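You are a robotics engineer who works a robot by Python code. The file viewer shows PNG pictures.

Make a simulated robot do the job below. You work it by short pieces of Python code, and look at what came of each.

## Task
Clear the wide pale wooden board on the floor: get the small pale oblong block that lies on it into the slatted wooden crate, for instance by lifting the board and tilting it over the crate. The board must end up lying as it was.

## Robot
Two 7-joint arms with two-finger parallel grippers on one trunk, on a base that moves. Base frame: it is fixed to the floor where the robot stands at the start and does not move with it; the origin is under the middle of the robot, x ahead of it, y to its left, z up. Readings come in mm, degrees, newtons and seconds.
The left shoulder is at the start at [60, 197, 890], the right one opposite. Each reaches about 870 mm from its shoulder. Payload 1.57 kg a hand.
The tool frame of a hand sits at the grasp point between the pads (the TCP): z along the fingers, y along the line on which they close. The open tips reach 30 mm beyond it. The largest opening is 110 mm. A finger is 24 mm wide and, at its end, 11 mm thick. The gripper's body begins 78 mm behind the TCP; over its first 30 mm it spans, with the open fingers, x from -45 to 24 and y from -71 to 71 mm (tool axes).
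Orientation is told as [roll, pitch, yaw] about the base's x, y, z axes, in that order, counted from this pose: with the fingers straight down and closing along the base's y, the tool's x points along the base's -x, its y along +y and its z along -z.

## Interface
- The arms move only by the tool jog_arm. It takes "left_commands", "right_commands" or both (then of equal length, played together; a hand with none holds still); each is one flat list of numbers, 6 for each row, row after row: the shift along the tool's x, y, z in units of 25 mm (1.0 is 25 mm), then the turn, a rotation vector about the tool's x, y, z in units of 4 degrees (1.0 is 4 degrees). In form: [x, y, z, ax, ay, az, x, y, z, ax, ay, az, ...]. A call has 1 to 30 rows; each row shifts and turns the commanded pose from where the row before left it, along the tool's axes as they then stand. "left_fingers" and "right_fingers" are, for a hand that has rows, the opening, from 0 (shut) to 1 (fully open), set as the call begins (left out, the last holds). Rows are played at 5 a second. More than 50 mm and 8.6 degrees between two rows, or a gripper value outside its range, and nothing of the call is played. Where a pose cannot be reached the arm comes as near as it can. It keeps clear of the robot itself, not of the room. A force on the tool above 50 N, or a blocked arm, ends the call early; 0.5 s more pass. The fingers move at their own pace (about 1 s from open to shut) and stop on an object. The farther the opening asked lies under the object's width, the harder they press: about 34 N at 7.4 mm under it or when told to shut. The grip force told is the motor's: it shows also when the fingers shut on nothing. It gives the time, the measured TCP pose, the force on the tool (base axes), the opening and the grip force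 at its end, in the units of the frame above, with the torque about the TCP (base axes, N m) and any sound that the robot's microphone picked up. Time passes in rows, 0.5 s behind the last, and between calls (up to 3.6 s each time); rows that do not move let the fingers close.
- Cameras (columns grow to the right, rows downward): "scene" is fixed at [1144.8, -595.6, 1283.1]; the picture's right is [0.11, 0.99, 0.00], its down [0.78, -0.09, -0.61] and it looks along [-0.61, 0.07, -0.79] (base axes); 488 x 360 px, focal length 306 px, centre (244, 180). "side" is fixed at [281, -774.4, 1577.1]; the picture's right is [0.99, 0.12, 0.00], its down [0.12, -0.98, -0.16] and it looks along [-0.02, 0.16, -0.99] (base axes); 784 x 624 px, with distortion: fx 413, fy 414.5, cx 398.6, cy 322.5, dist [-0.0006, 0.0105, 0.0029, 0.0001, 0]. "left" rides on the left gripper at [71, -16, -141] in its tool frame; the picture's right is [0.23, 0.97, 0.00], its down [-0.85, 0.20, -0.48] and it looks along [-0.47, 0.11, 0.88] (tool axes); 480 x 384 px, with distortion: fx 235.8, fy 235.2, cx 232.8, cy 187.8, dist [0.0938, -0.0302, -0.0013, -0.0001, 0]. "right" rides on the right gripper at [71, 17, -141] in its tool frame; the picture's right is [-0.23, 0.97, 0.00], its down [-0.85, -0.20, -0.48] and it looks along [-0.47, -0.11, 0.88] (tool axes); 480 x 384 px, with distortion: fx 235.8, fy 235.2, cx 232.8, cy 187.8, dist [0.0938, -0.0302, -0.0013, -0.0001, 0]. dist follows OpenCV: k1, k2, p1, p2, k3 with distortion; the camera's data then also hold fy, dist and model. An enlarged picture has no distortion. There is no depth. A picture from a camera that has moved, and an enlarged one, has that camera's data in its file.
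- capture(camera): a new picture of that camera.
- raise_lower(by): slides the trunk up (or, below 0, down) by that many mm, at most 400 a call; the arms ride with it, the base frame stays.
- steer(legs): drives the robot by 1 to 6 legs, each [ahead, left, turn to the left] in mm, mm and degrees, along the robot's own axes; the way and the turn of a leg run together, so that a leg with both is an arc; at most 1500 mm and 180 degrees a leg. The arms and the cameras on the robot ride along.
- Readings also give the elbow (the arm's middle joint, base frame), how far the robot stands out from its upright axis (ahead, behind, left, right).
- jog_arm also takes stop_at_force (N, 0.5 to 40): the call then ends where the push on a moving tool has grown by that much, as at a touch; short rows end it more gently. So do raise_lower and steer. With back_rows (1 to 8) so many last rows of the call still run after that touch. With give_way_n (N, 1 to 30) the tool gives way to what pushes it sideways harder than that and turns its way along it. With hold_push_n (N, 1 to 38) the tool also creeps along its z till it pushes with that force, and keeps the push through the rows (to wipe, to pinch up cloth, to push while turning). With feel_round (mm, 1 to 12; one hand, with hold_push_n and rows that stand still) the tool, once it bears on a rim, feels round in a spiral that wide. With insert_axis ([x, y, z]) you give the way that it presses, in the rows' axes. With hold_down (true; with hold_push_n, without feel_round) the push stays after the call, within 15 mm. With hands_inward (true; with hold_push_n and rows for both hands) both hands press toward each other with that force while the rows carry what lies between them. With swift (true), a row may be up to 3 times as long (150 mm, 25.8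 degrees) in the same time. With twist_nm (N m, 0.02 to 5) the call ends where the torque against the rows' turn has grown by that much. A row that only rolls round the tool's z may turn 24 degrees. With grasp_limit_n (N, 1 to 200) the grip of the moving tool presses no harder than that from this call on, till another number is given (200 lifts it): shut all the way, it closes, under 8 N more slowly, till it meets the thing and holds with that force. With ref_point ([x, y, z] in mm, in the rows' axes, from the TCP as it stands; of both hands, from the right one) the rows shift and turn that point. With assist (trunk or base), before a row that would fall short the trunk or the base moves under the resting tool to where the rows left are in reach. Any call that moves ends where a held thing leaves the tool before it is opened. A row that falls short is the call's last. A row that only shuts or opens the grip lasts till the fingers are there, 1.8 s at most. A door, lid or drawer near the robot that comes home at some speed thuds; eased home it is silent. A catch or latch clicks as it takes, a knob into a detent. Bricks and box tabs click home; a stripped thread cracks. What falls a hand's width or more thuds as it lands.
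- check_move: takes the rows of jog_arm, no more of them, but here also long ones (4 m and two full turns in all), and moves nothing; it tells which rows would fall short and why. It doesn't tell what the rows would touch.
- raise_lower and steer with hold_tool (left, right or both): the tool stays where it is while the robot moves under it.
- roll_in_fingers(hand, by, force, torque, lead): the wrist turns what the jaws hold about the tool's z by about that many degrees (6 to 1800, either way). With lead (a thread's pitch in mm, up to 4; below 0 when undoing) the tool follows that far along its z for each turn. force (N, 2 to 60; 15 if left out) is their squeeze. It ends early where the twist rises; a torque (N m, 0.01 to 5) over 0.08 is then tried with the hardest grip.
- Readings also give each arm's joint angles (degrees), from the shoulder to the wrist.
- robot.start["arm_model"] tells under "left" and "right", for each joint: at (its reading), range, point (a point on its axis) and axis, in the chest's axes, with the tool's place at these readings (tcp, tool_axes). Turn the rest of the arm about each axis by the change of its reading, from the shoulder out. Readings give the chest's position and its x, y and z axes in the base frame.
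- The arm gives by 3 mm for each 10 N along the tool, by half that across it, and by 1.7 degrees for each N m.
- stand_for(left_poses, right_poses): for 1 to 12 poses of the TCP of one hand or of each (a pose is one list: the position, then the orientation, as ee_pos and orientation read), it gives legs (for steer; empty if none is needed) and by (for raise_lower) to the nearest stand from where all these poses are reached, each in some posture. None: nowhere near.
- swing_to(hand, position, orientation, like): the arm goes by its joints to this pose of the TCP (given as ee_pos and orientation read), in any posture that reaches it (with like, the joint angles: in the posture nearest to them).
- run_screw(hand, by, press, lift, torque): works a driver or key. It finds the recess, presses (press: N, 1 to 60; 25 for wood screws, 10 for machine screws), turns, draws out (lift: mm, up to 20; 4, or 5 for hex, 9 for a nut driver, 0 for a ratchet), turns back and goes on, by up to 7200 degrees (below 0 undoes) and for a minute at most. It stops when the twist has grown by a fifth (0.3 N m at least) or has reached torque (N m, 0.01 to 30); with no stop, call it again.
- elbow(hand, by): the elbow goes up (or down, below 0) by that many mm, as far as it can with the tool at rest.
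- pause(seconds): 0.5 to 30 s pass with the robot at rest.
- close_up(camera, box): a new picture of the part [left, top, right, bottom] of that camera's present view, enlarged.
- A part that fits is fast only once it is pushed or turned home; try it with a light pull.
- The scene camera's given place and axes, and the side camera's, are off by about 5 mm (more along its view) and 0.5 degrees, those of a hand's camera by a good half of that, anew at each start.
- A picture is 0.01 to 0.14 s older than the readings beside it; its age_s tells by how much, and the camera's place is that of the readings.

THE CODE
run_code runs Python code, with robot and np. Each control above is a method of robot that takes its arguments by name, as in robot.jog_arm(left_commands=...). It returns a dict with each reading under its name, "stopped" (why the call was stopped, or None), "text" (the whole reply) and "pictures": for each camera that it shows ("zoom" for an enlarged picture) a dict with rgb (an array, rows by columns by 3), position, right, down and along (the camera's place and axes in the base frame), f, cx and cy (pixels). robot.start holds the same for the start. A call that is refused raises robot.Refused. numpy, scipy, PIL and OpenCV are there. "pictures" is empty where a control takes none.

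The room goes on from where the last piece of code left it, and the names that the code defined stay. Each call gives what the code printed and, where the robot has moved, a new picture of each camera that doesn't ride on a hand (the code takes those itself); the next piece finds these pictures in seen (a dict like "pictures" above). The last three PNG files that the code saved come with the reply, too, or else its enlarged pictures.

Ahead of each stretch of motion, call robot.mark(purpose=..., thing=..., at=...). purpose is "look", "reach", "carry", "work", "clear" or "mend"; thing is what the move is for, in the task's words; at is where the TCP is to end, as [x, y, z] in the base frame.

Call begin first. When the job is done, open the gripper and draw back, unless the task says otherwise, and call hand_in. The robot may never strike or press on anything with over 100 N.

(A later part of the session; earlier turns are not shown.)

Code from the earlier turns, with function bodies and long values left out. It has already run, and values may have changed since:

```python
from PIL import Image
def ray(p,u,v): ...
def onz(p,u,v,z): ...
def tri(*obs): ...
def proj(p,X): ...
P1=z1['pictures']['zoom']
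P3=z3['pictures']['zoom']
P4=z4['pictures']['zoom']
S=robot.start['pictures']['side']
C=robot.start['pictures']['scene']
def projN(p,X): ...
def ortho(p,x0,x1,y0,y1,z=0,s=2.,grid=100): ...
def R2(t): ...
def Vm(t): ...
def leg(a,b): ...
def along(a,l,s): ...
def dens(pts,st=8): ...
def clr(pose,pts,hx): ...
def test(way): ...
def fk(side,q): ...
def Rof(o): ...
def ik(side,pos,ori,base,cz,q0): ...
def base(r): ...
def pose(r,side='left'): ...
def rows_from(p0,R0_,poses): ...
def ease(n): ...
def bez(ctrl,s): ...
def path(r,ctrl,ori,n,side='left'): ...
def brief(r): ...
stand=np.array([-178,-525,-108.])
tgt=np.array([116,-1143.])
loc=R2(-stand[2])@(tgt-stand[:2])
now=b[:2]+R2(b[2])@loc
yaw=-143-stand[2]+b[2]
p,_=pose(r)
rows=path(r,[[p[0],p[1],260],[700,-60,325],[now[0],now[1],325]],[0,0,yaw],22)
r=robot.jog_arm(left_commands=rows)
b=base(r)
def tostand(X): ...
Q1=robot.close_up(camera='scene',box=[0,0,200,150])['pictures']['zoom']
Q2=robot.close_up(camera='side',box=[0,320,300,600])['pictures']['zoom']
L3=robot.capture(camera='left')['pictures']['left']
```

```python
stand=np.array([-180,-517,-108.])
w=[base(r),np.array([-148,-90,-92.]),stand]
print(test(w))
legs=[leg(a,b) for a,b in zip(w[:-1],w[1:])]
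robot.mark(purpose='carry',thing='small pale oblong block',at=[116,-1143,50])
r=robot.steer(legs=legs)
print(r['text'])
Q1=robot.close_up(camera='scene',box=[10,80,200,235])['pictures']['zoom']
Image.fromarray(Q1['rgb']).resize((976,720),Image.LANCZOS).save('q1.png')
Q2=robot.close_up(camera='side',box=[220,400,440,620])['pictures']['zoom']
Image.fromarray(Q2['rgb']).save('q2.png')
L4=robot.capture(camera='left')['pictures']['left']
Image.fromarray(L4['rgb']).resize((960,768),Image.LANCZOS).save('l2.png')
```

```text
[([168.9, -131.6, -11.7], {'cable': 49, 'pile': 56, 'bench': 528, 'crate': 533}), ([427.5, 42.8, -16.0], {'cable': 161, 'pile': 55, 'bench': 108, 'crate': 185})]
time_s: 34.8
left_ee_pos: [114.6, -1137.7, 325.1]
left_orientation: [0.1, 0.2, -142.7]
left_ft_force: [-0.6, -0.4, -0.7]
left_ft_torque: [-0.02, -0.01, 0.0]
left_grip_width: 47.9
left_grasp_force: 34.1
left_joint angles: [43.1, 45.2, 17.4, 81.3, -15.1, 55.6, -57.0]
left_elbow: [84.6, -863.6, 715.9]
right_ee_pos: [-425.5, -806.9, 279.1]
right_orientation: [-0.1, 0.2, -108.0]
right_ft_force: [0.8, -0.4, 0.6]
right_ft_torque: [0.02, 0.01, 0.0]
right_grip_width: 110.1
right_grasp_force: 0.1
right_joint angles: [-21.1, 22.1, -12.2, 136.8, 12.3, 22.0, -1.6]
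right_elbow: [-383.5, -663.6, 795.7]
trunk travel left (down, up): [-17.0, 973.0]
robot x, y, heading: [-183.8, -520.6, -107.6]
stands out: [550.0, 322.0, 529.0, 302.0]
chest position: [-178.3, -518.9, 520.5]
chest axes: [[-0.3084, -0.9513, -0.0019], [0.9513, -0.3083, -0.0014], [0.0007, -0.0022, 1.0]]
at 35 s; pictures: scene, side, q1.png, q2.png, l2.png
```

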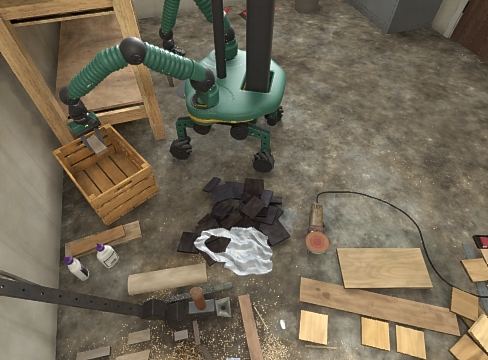

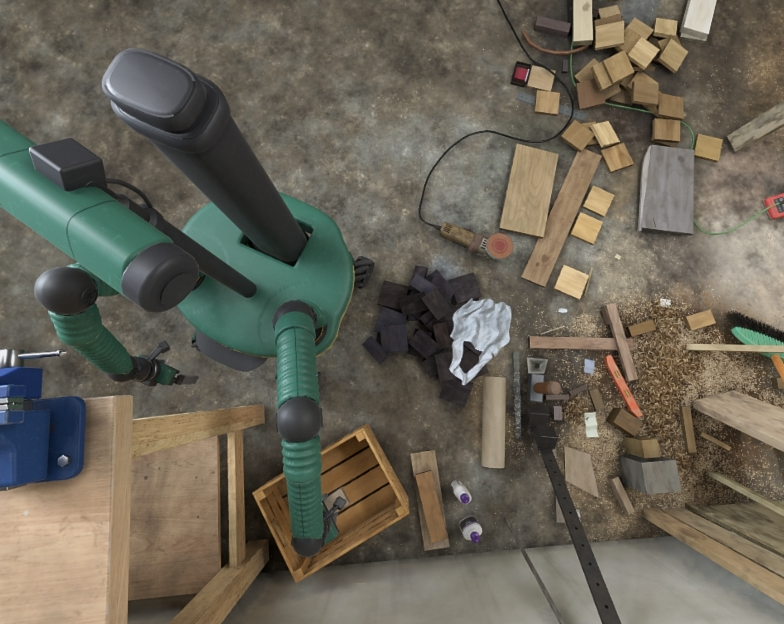

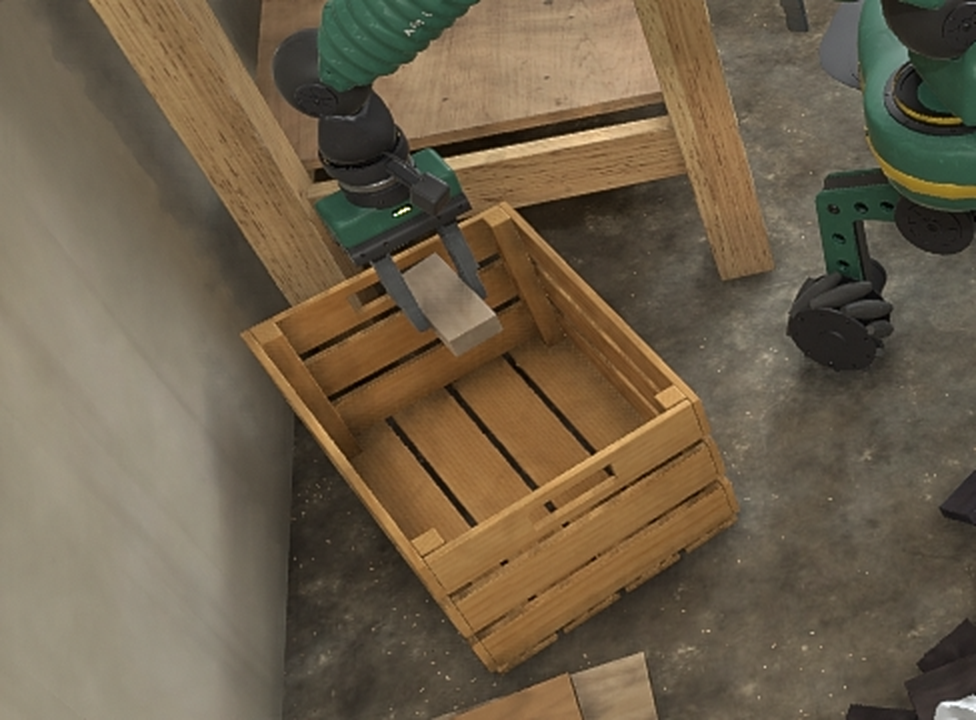

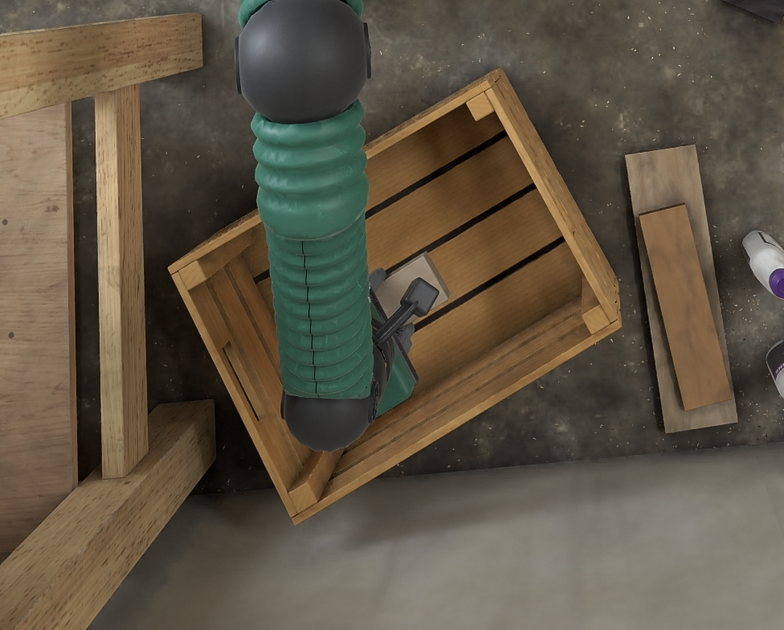

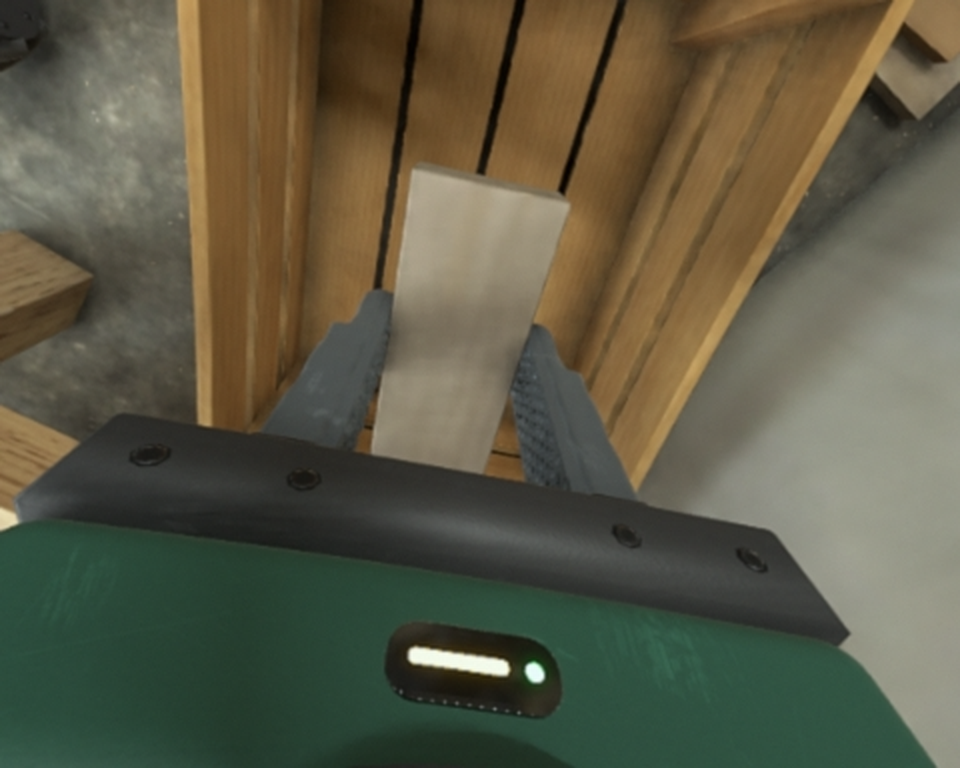

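```python
for a,b in [((226,307),(481,268)),((256,369),(412,306)),((286,430),(337,346))]:
    print(tri((P3,*a),(P4,b[0]/2,b[1]/2)))
p,R=pose(r)
for uv in [(178,0),(198,420),(912,5),(637,490)]:
    print((R.T@(onz(L4,uv[0]/2,uv[1]/2,218)-p)).round())
for uv in [(418,0),(379,285),(520,0),(482,172),(621,0),(563,190)]:
    print('slot',(R.T@(onz(L4,uv[0]/2,uv[1]/2,15)-p)).round())
print(robot.check_move(left_commands=path(r,[[116,-1140,35]],[0,0,-143],14))['text'])
```

```text
(array([  -83.2, -1206.9,    18.1]), [8.8, 8.8])
(array([  -39.5, -1265.8,    19. ]), [7.0, 7.0])
(array([    3.9, -1325.3,    19.5]), [7.6, 7.6])
[  81. -139.  107.]
[-128. -142.  106.]
[144. 149. 108.]
[-121.  145.  107.]
slot [131. -69. 310.]
slot [-89. -69. 310.]
slot [148.   5. 311.]
slot [ 32.   5. 310.]
slot [163.  77. 311.]
slot [ 33.  78. 310.]
every row is in reach
at 35 s; pictures: scene, side
```

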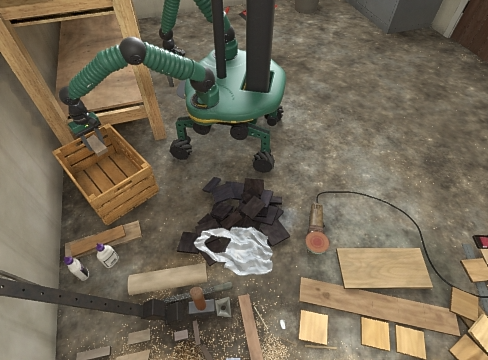

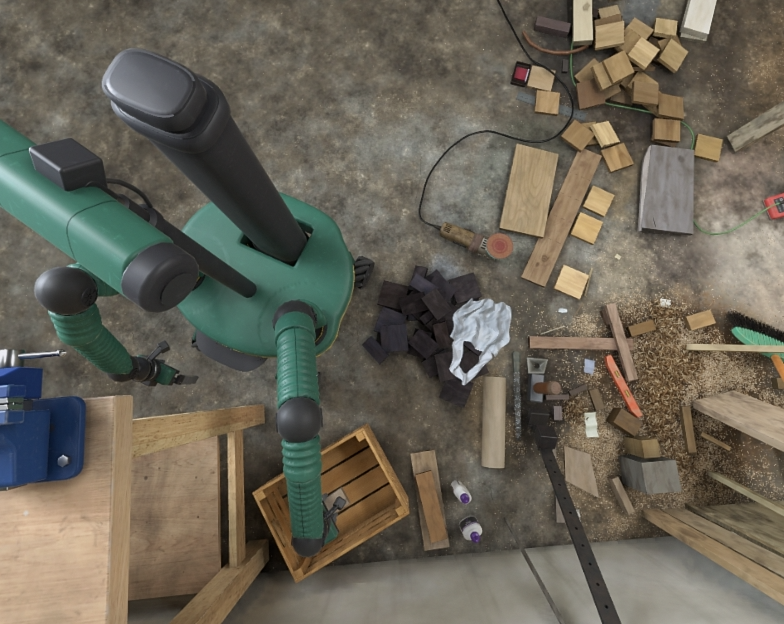

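```python
robot.mark(purpose='carry',thing='small pale oblong block',at=[116,-1140,48])
r=robot.jog_arm(left_commands=path(r,[[116,-1140,72]],[0,0,-143],12));brief(r)
if r['stopped'] is None:
    r=robot.jog_arm(left_commands=[0,0,0.13,0,0,0]*12,stop_at_force=3);print(r['text'])
L5=robot.capture(camera='left')['pictures']['left']
Image.fromarray(L5['rgb']).resize((960,768),Image.LANCZOS).save('l2.png')
Q1=robot.close_up(camera='scene',box=[40,110,180,235])['pictures']['zoom']
Image.fromarray(Q1['rgb']).resize((976,720),Image.LANCZOS).save('q1.png')
```

```text
{'stopped': 'stopped in row 5 (left hand): the held thing left the tool; the commanded pose is now the measured one', 'time_s': 36.1, 'left_ee_pos': [114.9, -1135.5, 232.4], 'left_orientation': [0.0, -0.1, -143.1], 'left_ft_force': [-0.1, 0.4, -0.4], 'left_ft_torque': [-0.02, -0.02, -0.01], 'left_grip_width': 0.0, 'left_grasp_force': 26.2, 'left_joint angles': [41.5, 55.4, 14.9, 81.0, -17.1, 45.6, -55.9], 'right_ee_pos': [-425.1, -806.7, 278.9], 'robot x, y, heading': [-183.6, -520.1, -107.5]}
at 36 s; pictures: scene, side, l2.png, q1.png
```

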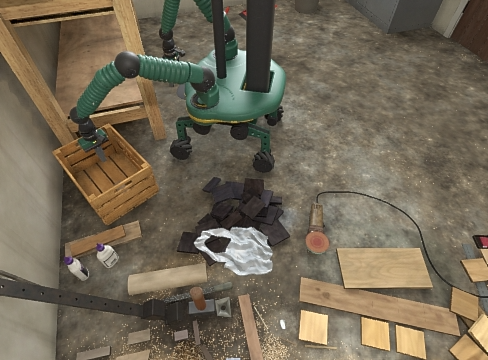

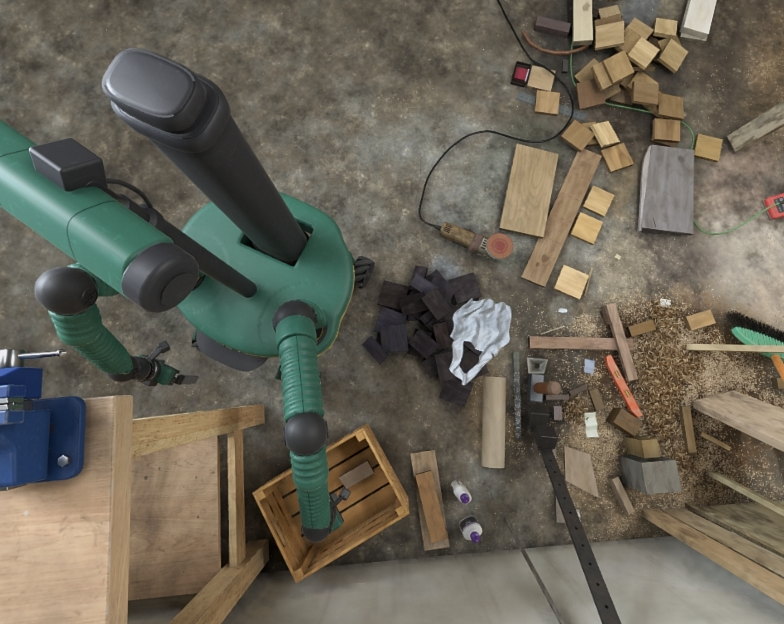

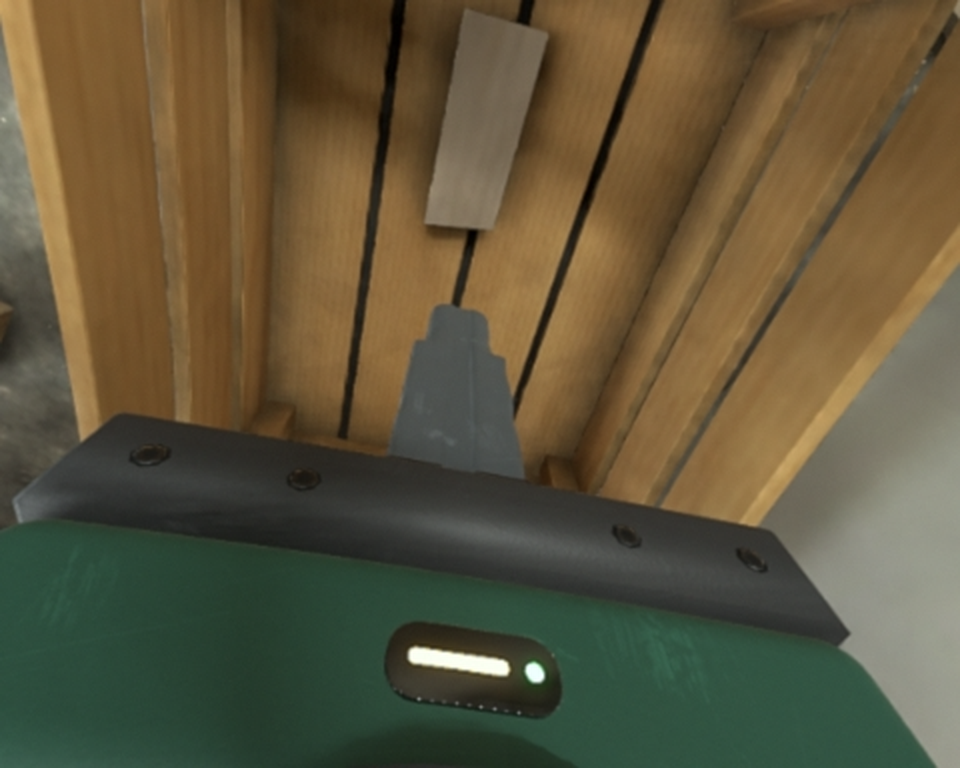

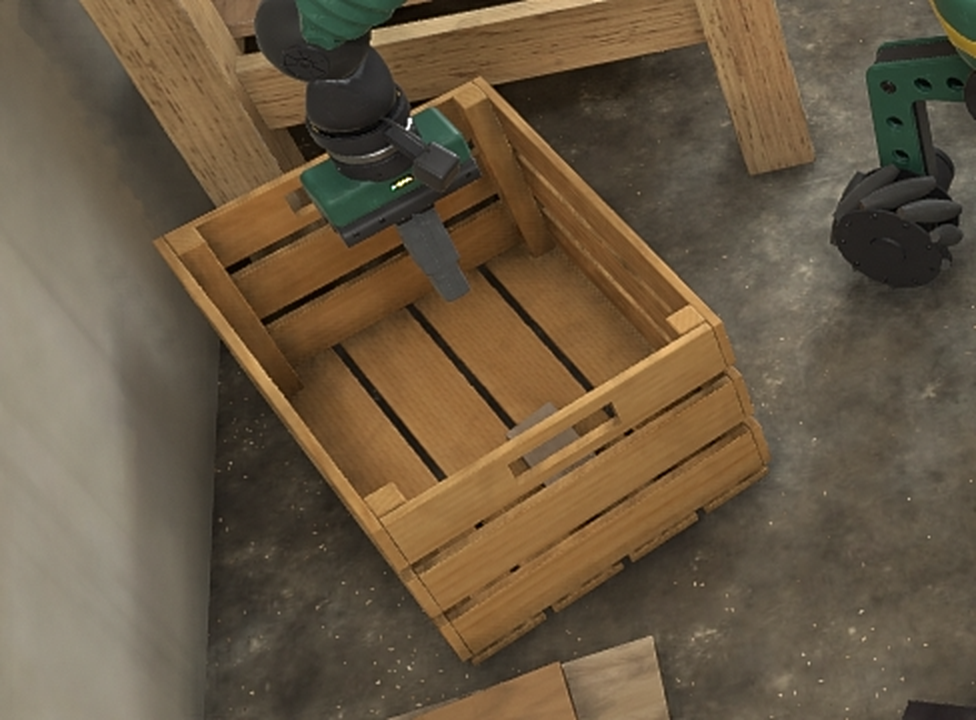

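```python
print(r['text'])
robot.mark(purpose='clear',thing='slatted wooden crate',at=[100,-1075,380])
r=robot.jog_arm(left_commands=path(r,[[115,-1135,330],[100,-1075,380]],[0,0,-143],8),left_fingers=1.0);brief(r)
F1=robot.close_up(camera='side',box=[470,120,630,280])['pictures']['zoom']
F3=robot.close_up(camera='side',box=[230,400,440,600])['pictures']['zoom']
Image.fromarray(np.hstack([P1['rgb'],F1['rgb']])).save('f1.png')
Image.fromarray(np.hstack([P3['rgb'],F3['rgb']])).save('f2.png')
L6=robot.capture(camera='left')['pictures']['left']
Image.fromarray(L6['rgb']).resize((960,768),Image.LANCZOS).save('l2.png')
```

```text
time_s: 36.1
left_ee_pos: [114.9, -1135.5, 232.4]
left_orientation: [0.0, -0.1, -143.1]
left_ft_force: [-0.1, 0.4, -0.4]
left_ft_torque: [-0.02, -0.02, -0.01]
left_grip_width: 0.0
left_grasp_force: 26.2
left_joint angles: [41.5, 55.4, 14.9, 81.0, -17.1, 45.6, -55.9]
left_elbow: [93.3, -889.9, 669.6]
right_ee_pos: [-425.1, -806.7, 278.9]
right_orientation: [-0.1, 0.2, -107.9]
right_ft_force: [0.6, 0.1, 0.4]
right_ft_torque: [-0.02, 0.01, 0.03]
right_grip_width: 110.1
right_grasp_force: 0.0
right_joint angles: [-21.1, 22.1, -12.2, 136.8, 12.3, 22.0, -1.6]
right_elbow: [-381.7, -663.6, 794.3]
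left joints allow a turn about the tool's z of: [140.0, -270.0]
trunk travel left (down, up): [-17.0, 973.0]
robot x, y, heading: [-183.6, -520.1, -107.5]
stands out: [552.0, 322.0, 530.0, 302.0]
chest position: [-178.1, -518.6, 520.5]
chest axes: [[-0.308, -0.9514, -0.0023], [0.9514, -0.308, -0.0015], [0.0008, -0.0027, 1.0]]
heard: thud
stopped in row 5 (left hand): the held thing left the tool; the commanded pose is now the measured one
{'stopped': None, 'time_s': 38.1, 'left_ee_pos': [100.5, -1076.7, 380.8], 'left_orientation': [0.3, -0.1, -143.0], 'left_ft_force': [-0.3, -0.4, 0.5], 'left_ft_torque': [0.03, 0.01, 0.0], 'left_grip_width': 110.1, 'left_grasp_force': 0.0, 'left_joint angles': [46.2, 29.9, 18.9, 96.9, -11.5, 54.8, -58.1], 'right_ee_pos': [-425.2, -806.7, 278.9], 'robot x, y, heading': [-183.6, -520.2, -107.5]}
at 38 s; pictures: scene, side, f1.png, f2.png, l2.png
```

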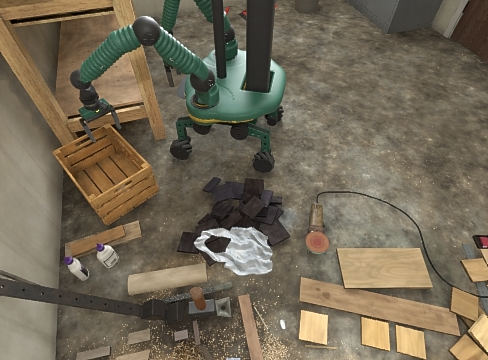

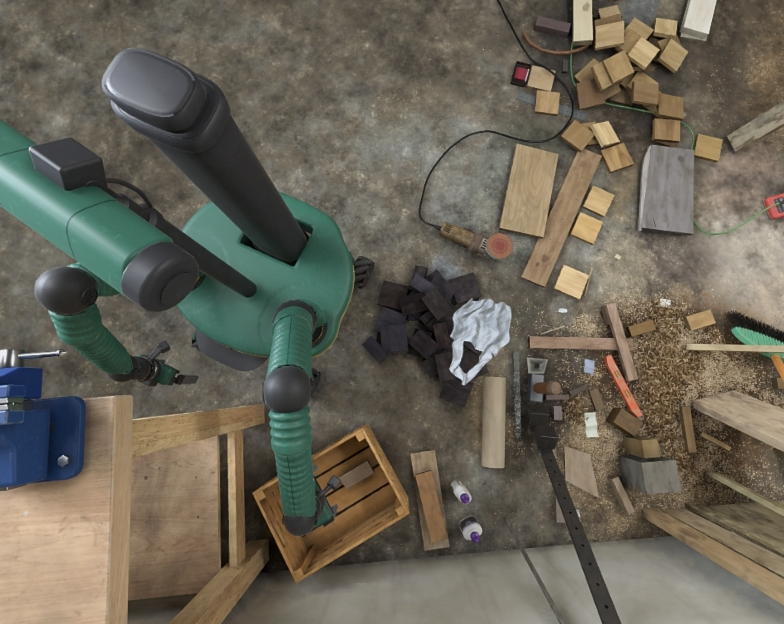

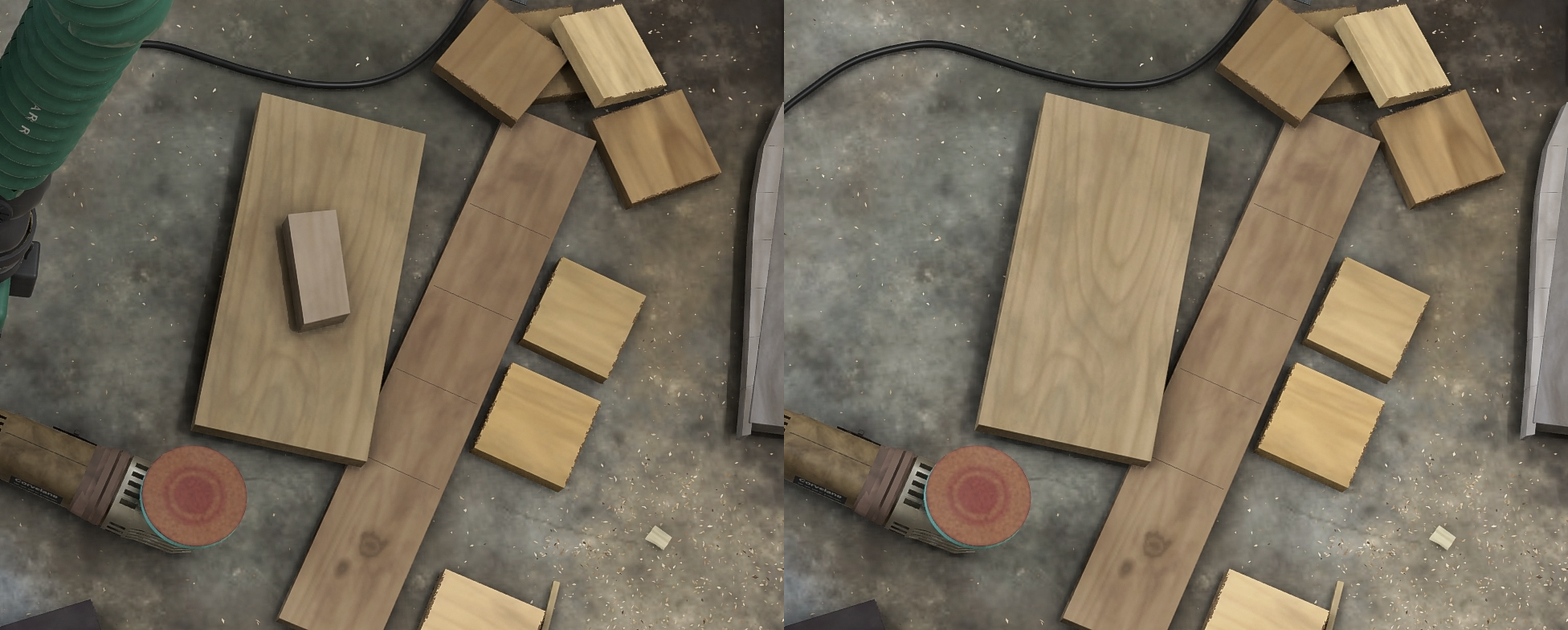

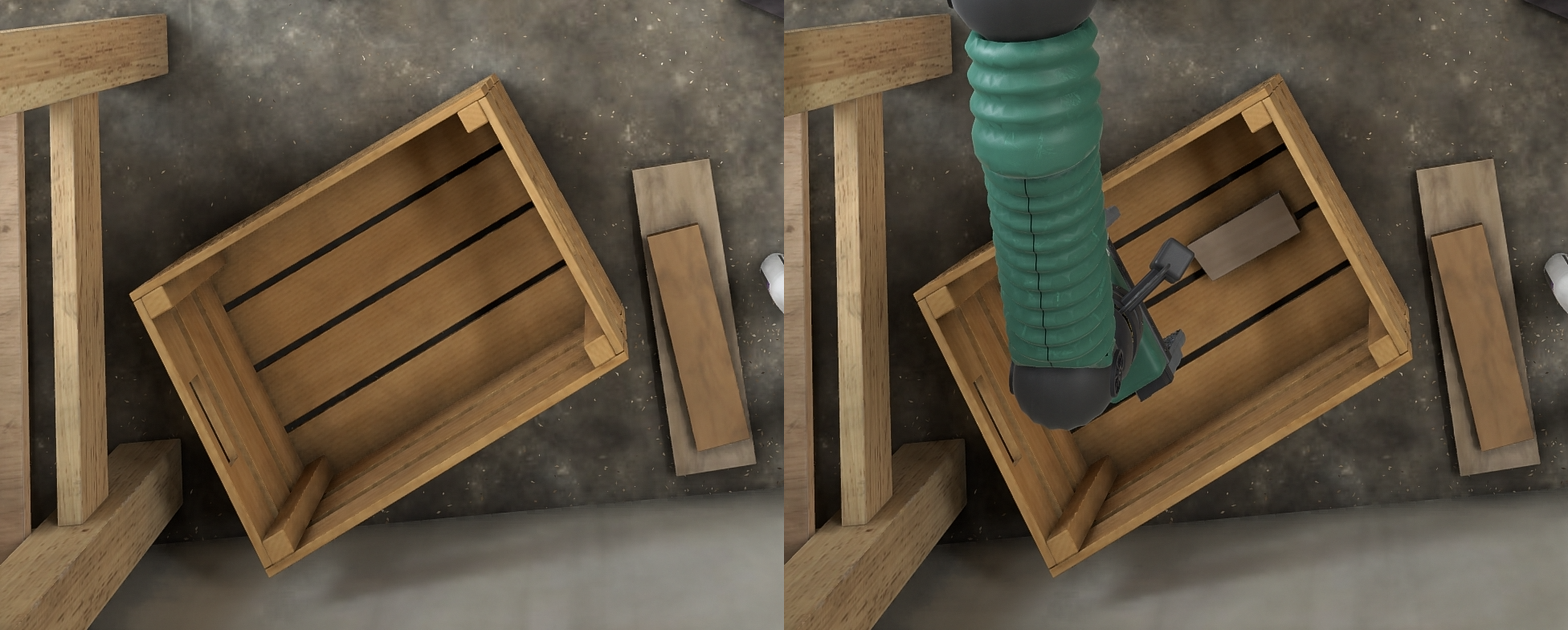

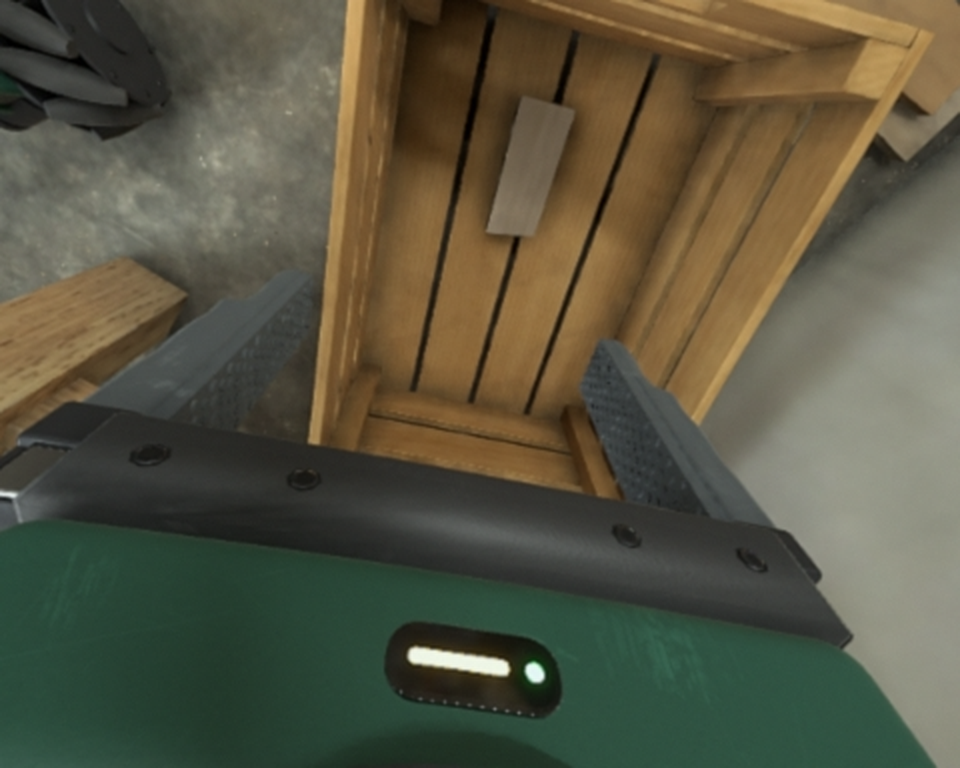

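Request:
hand_in()

```text
Handed in.
```

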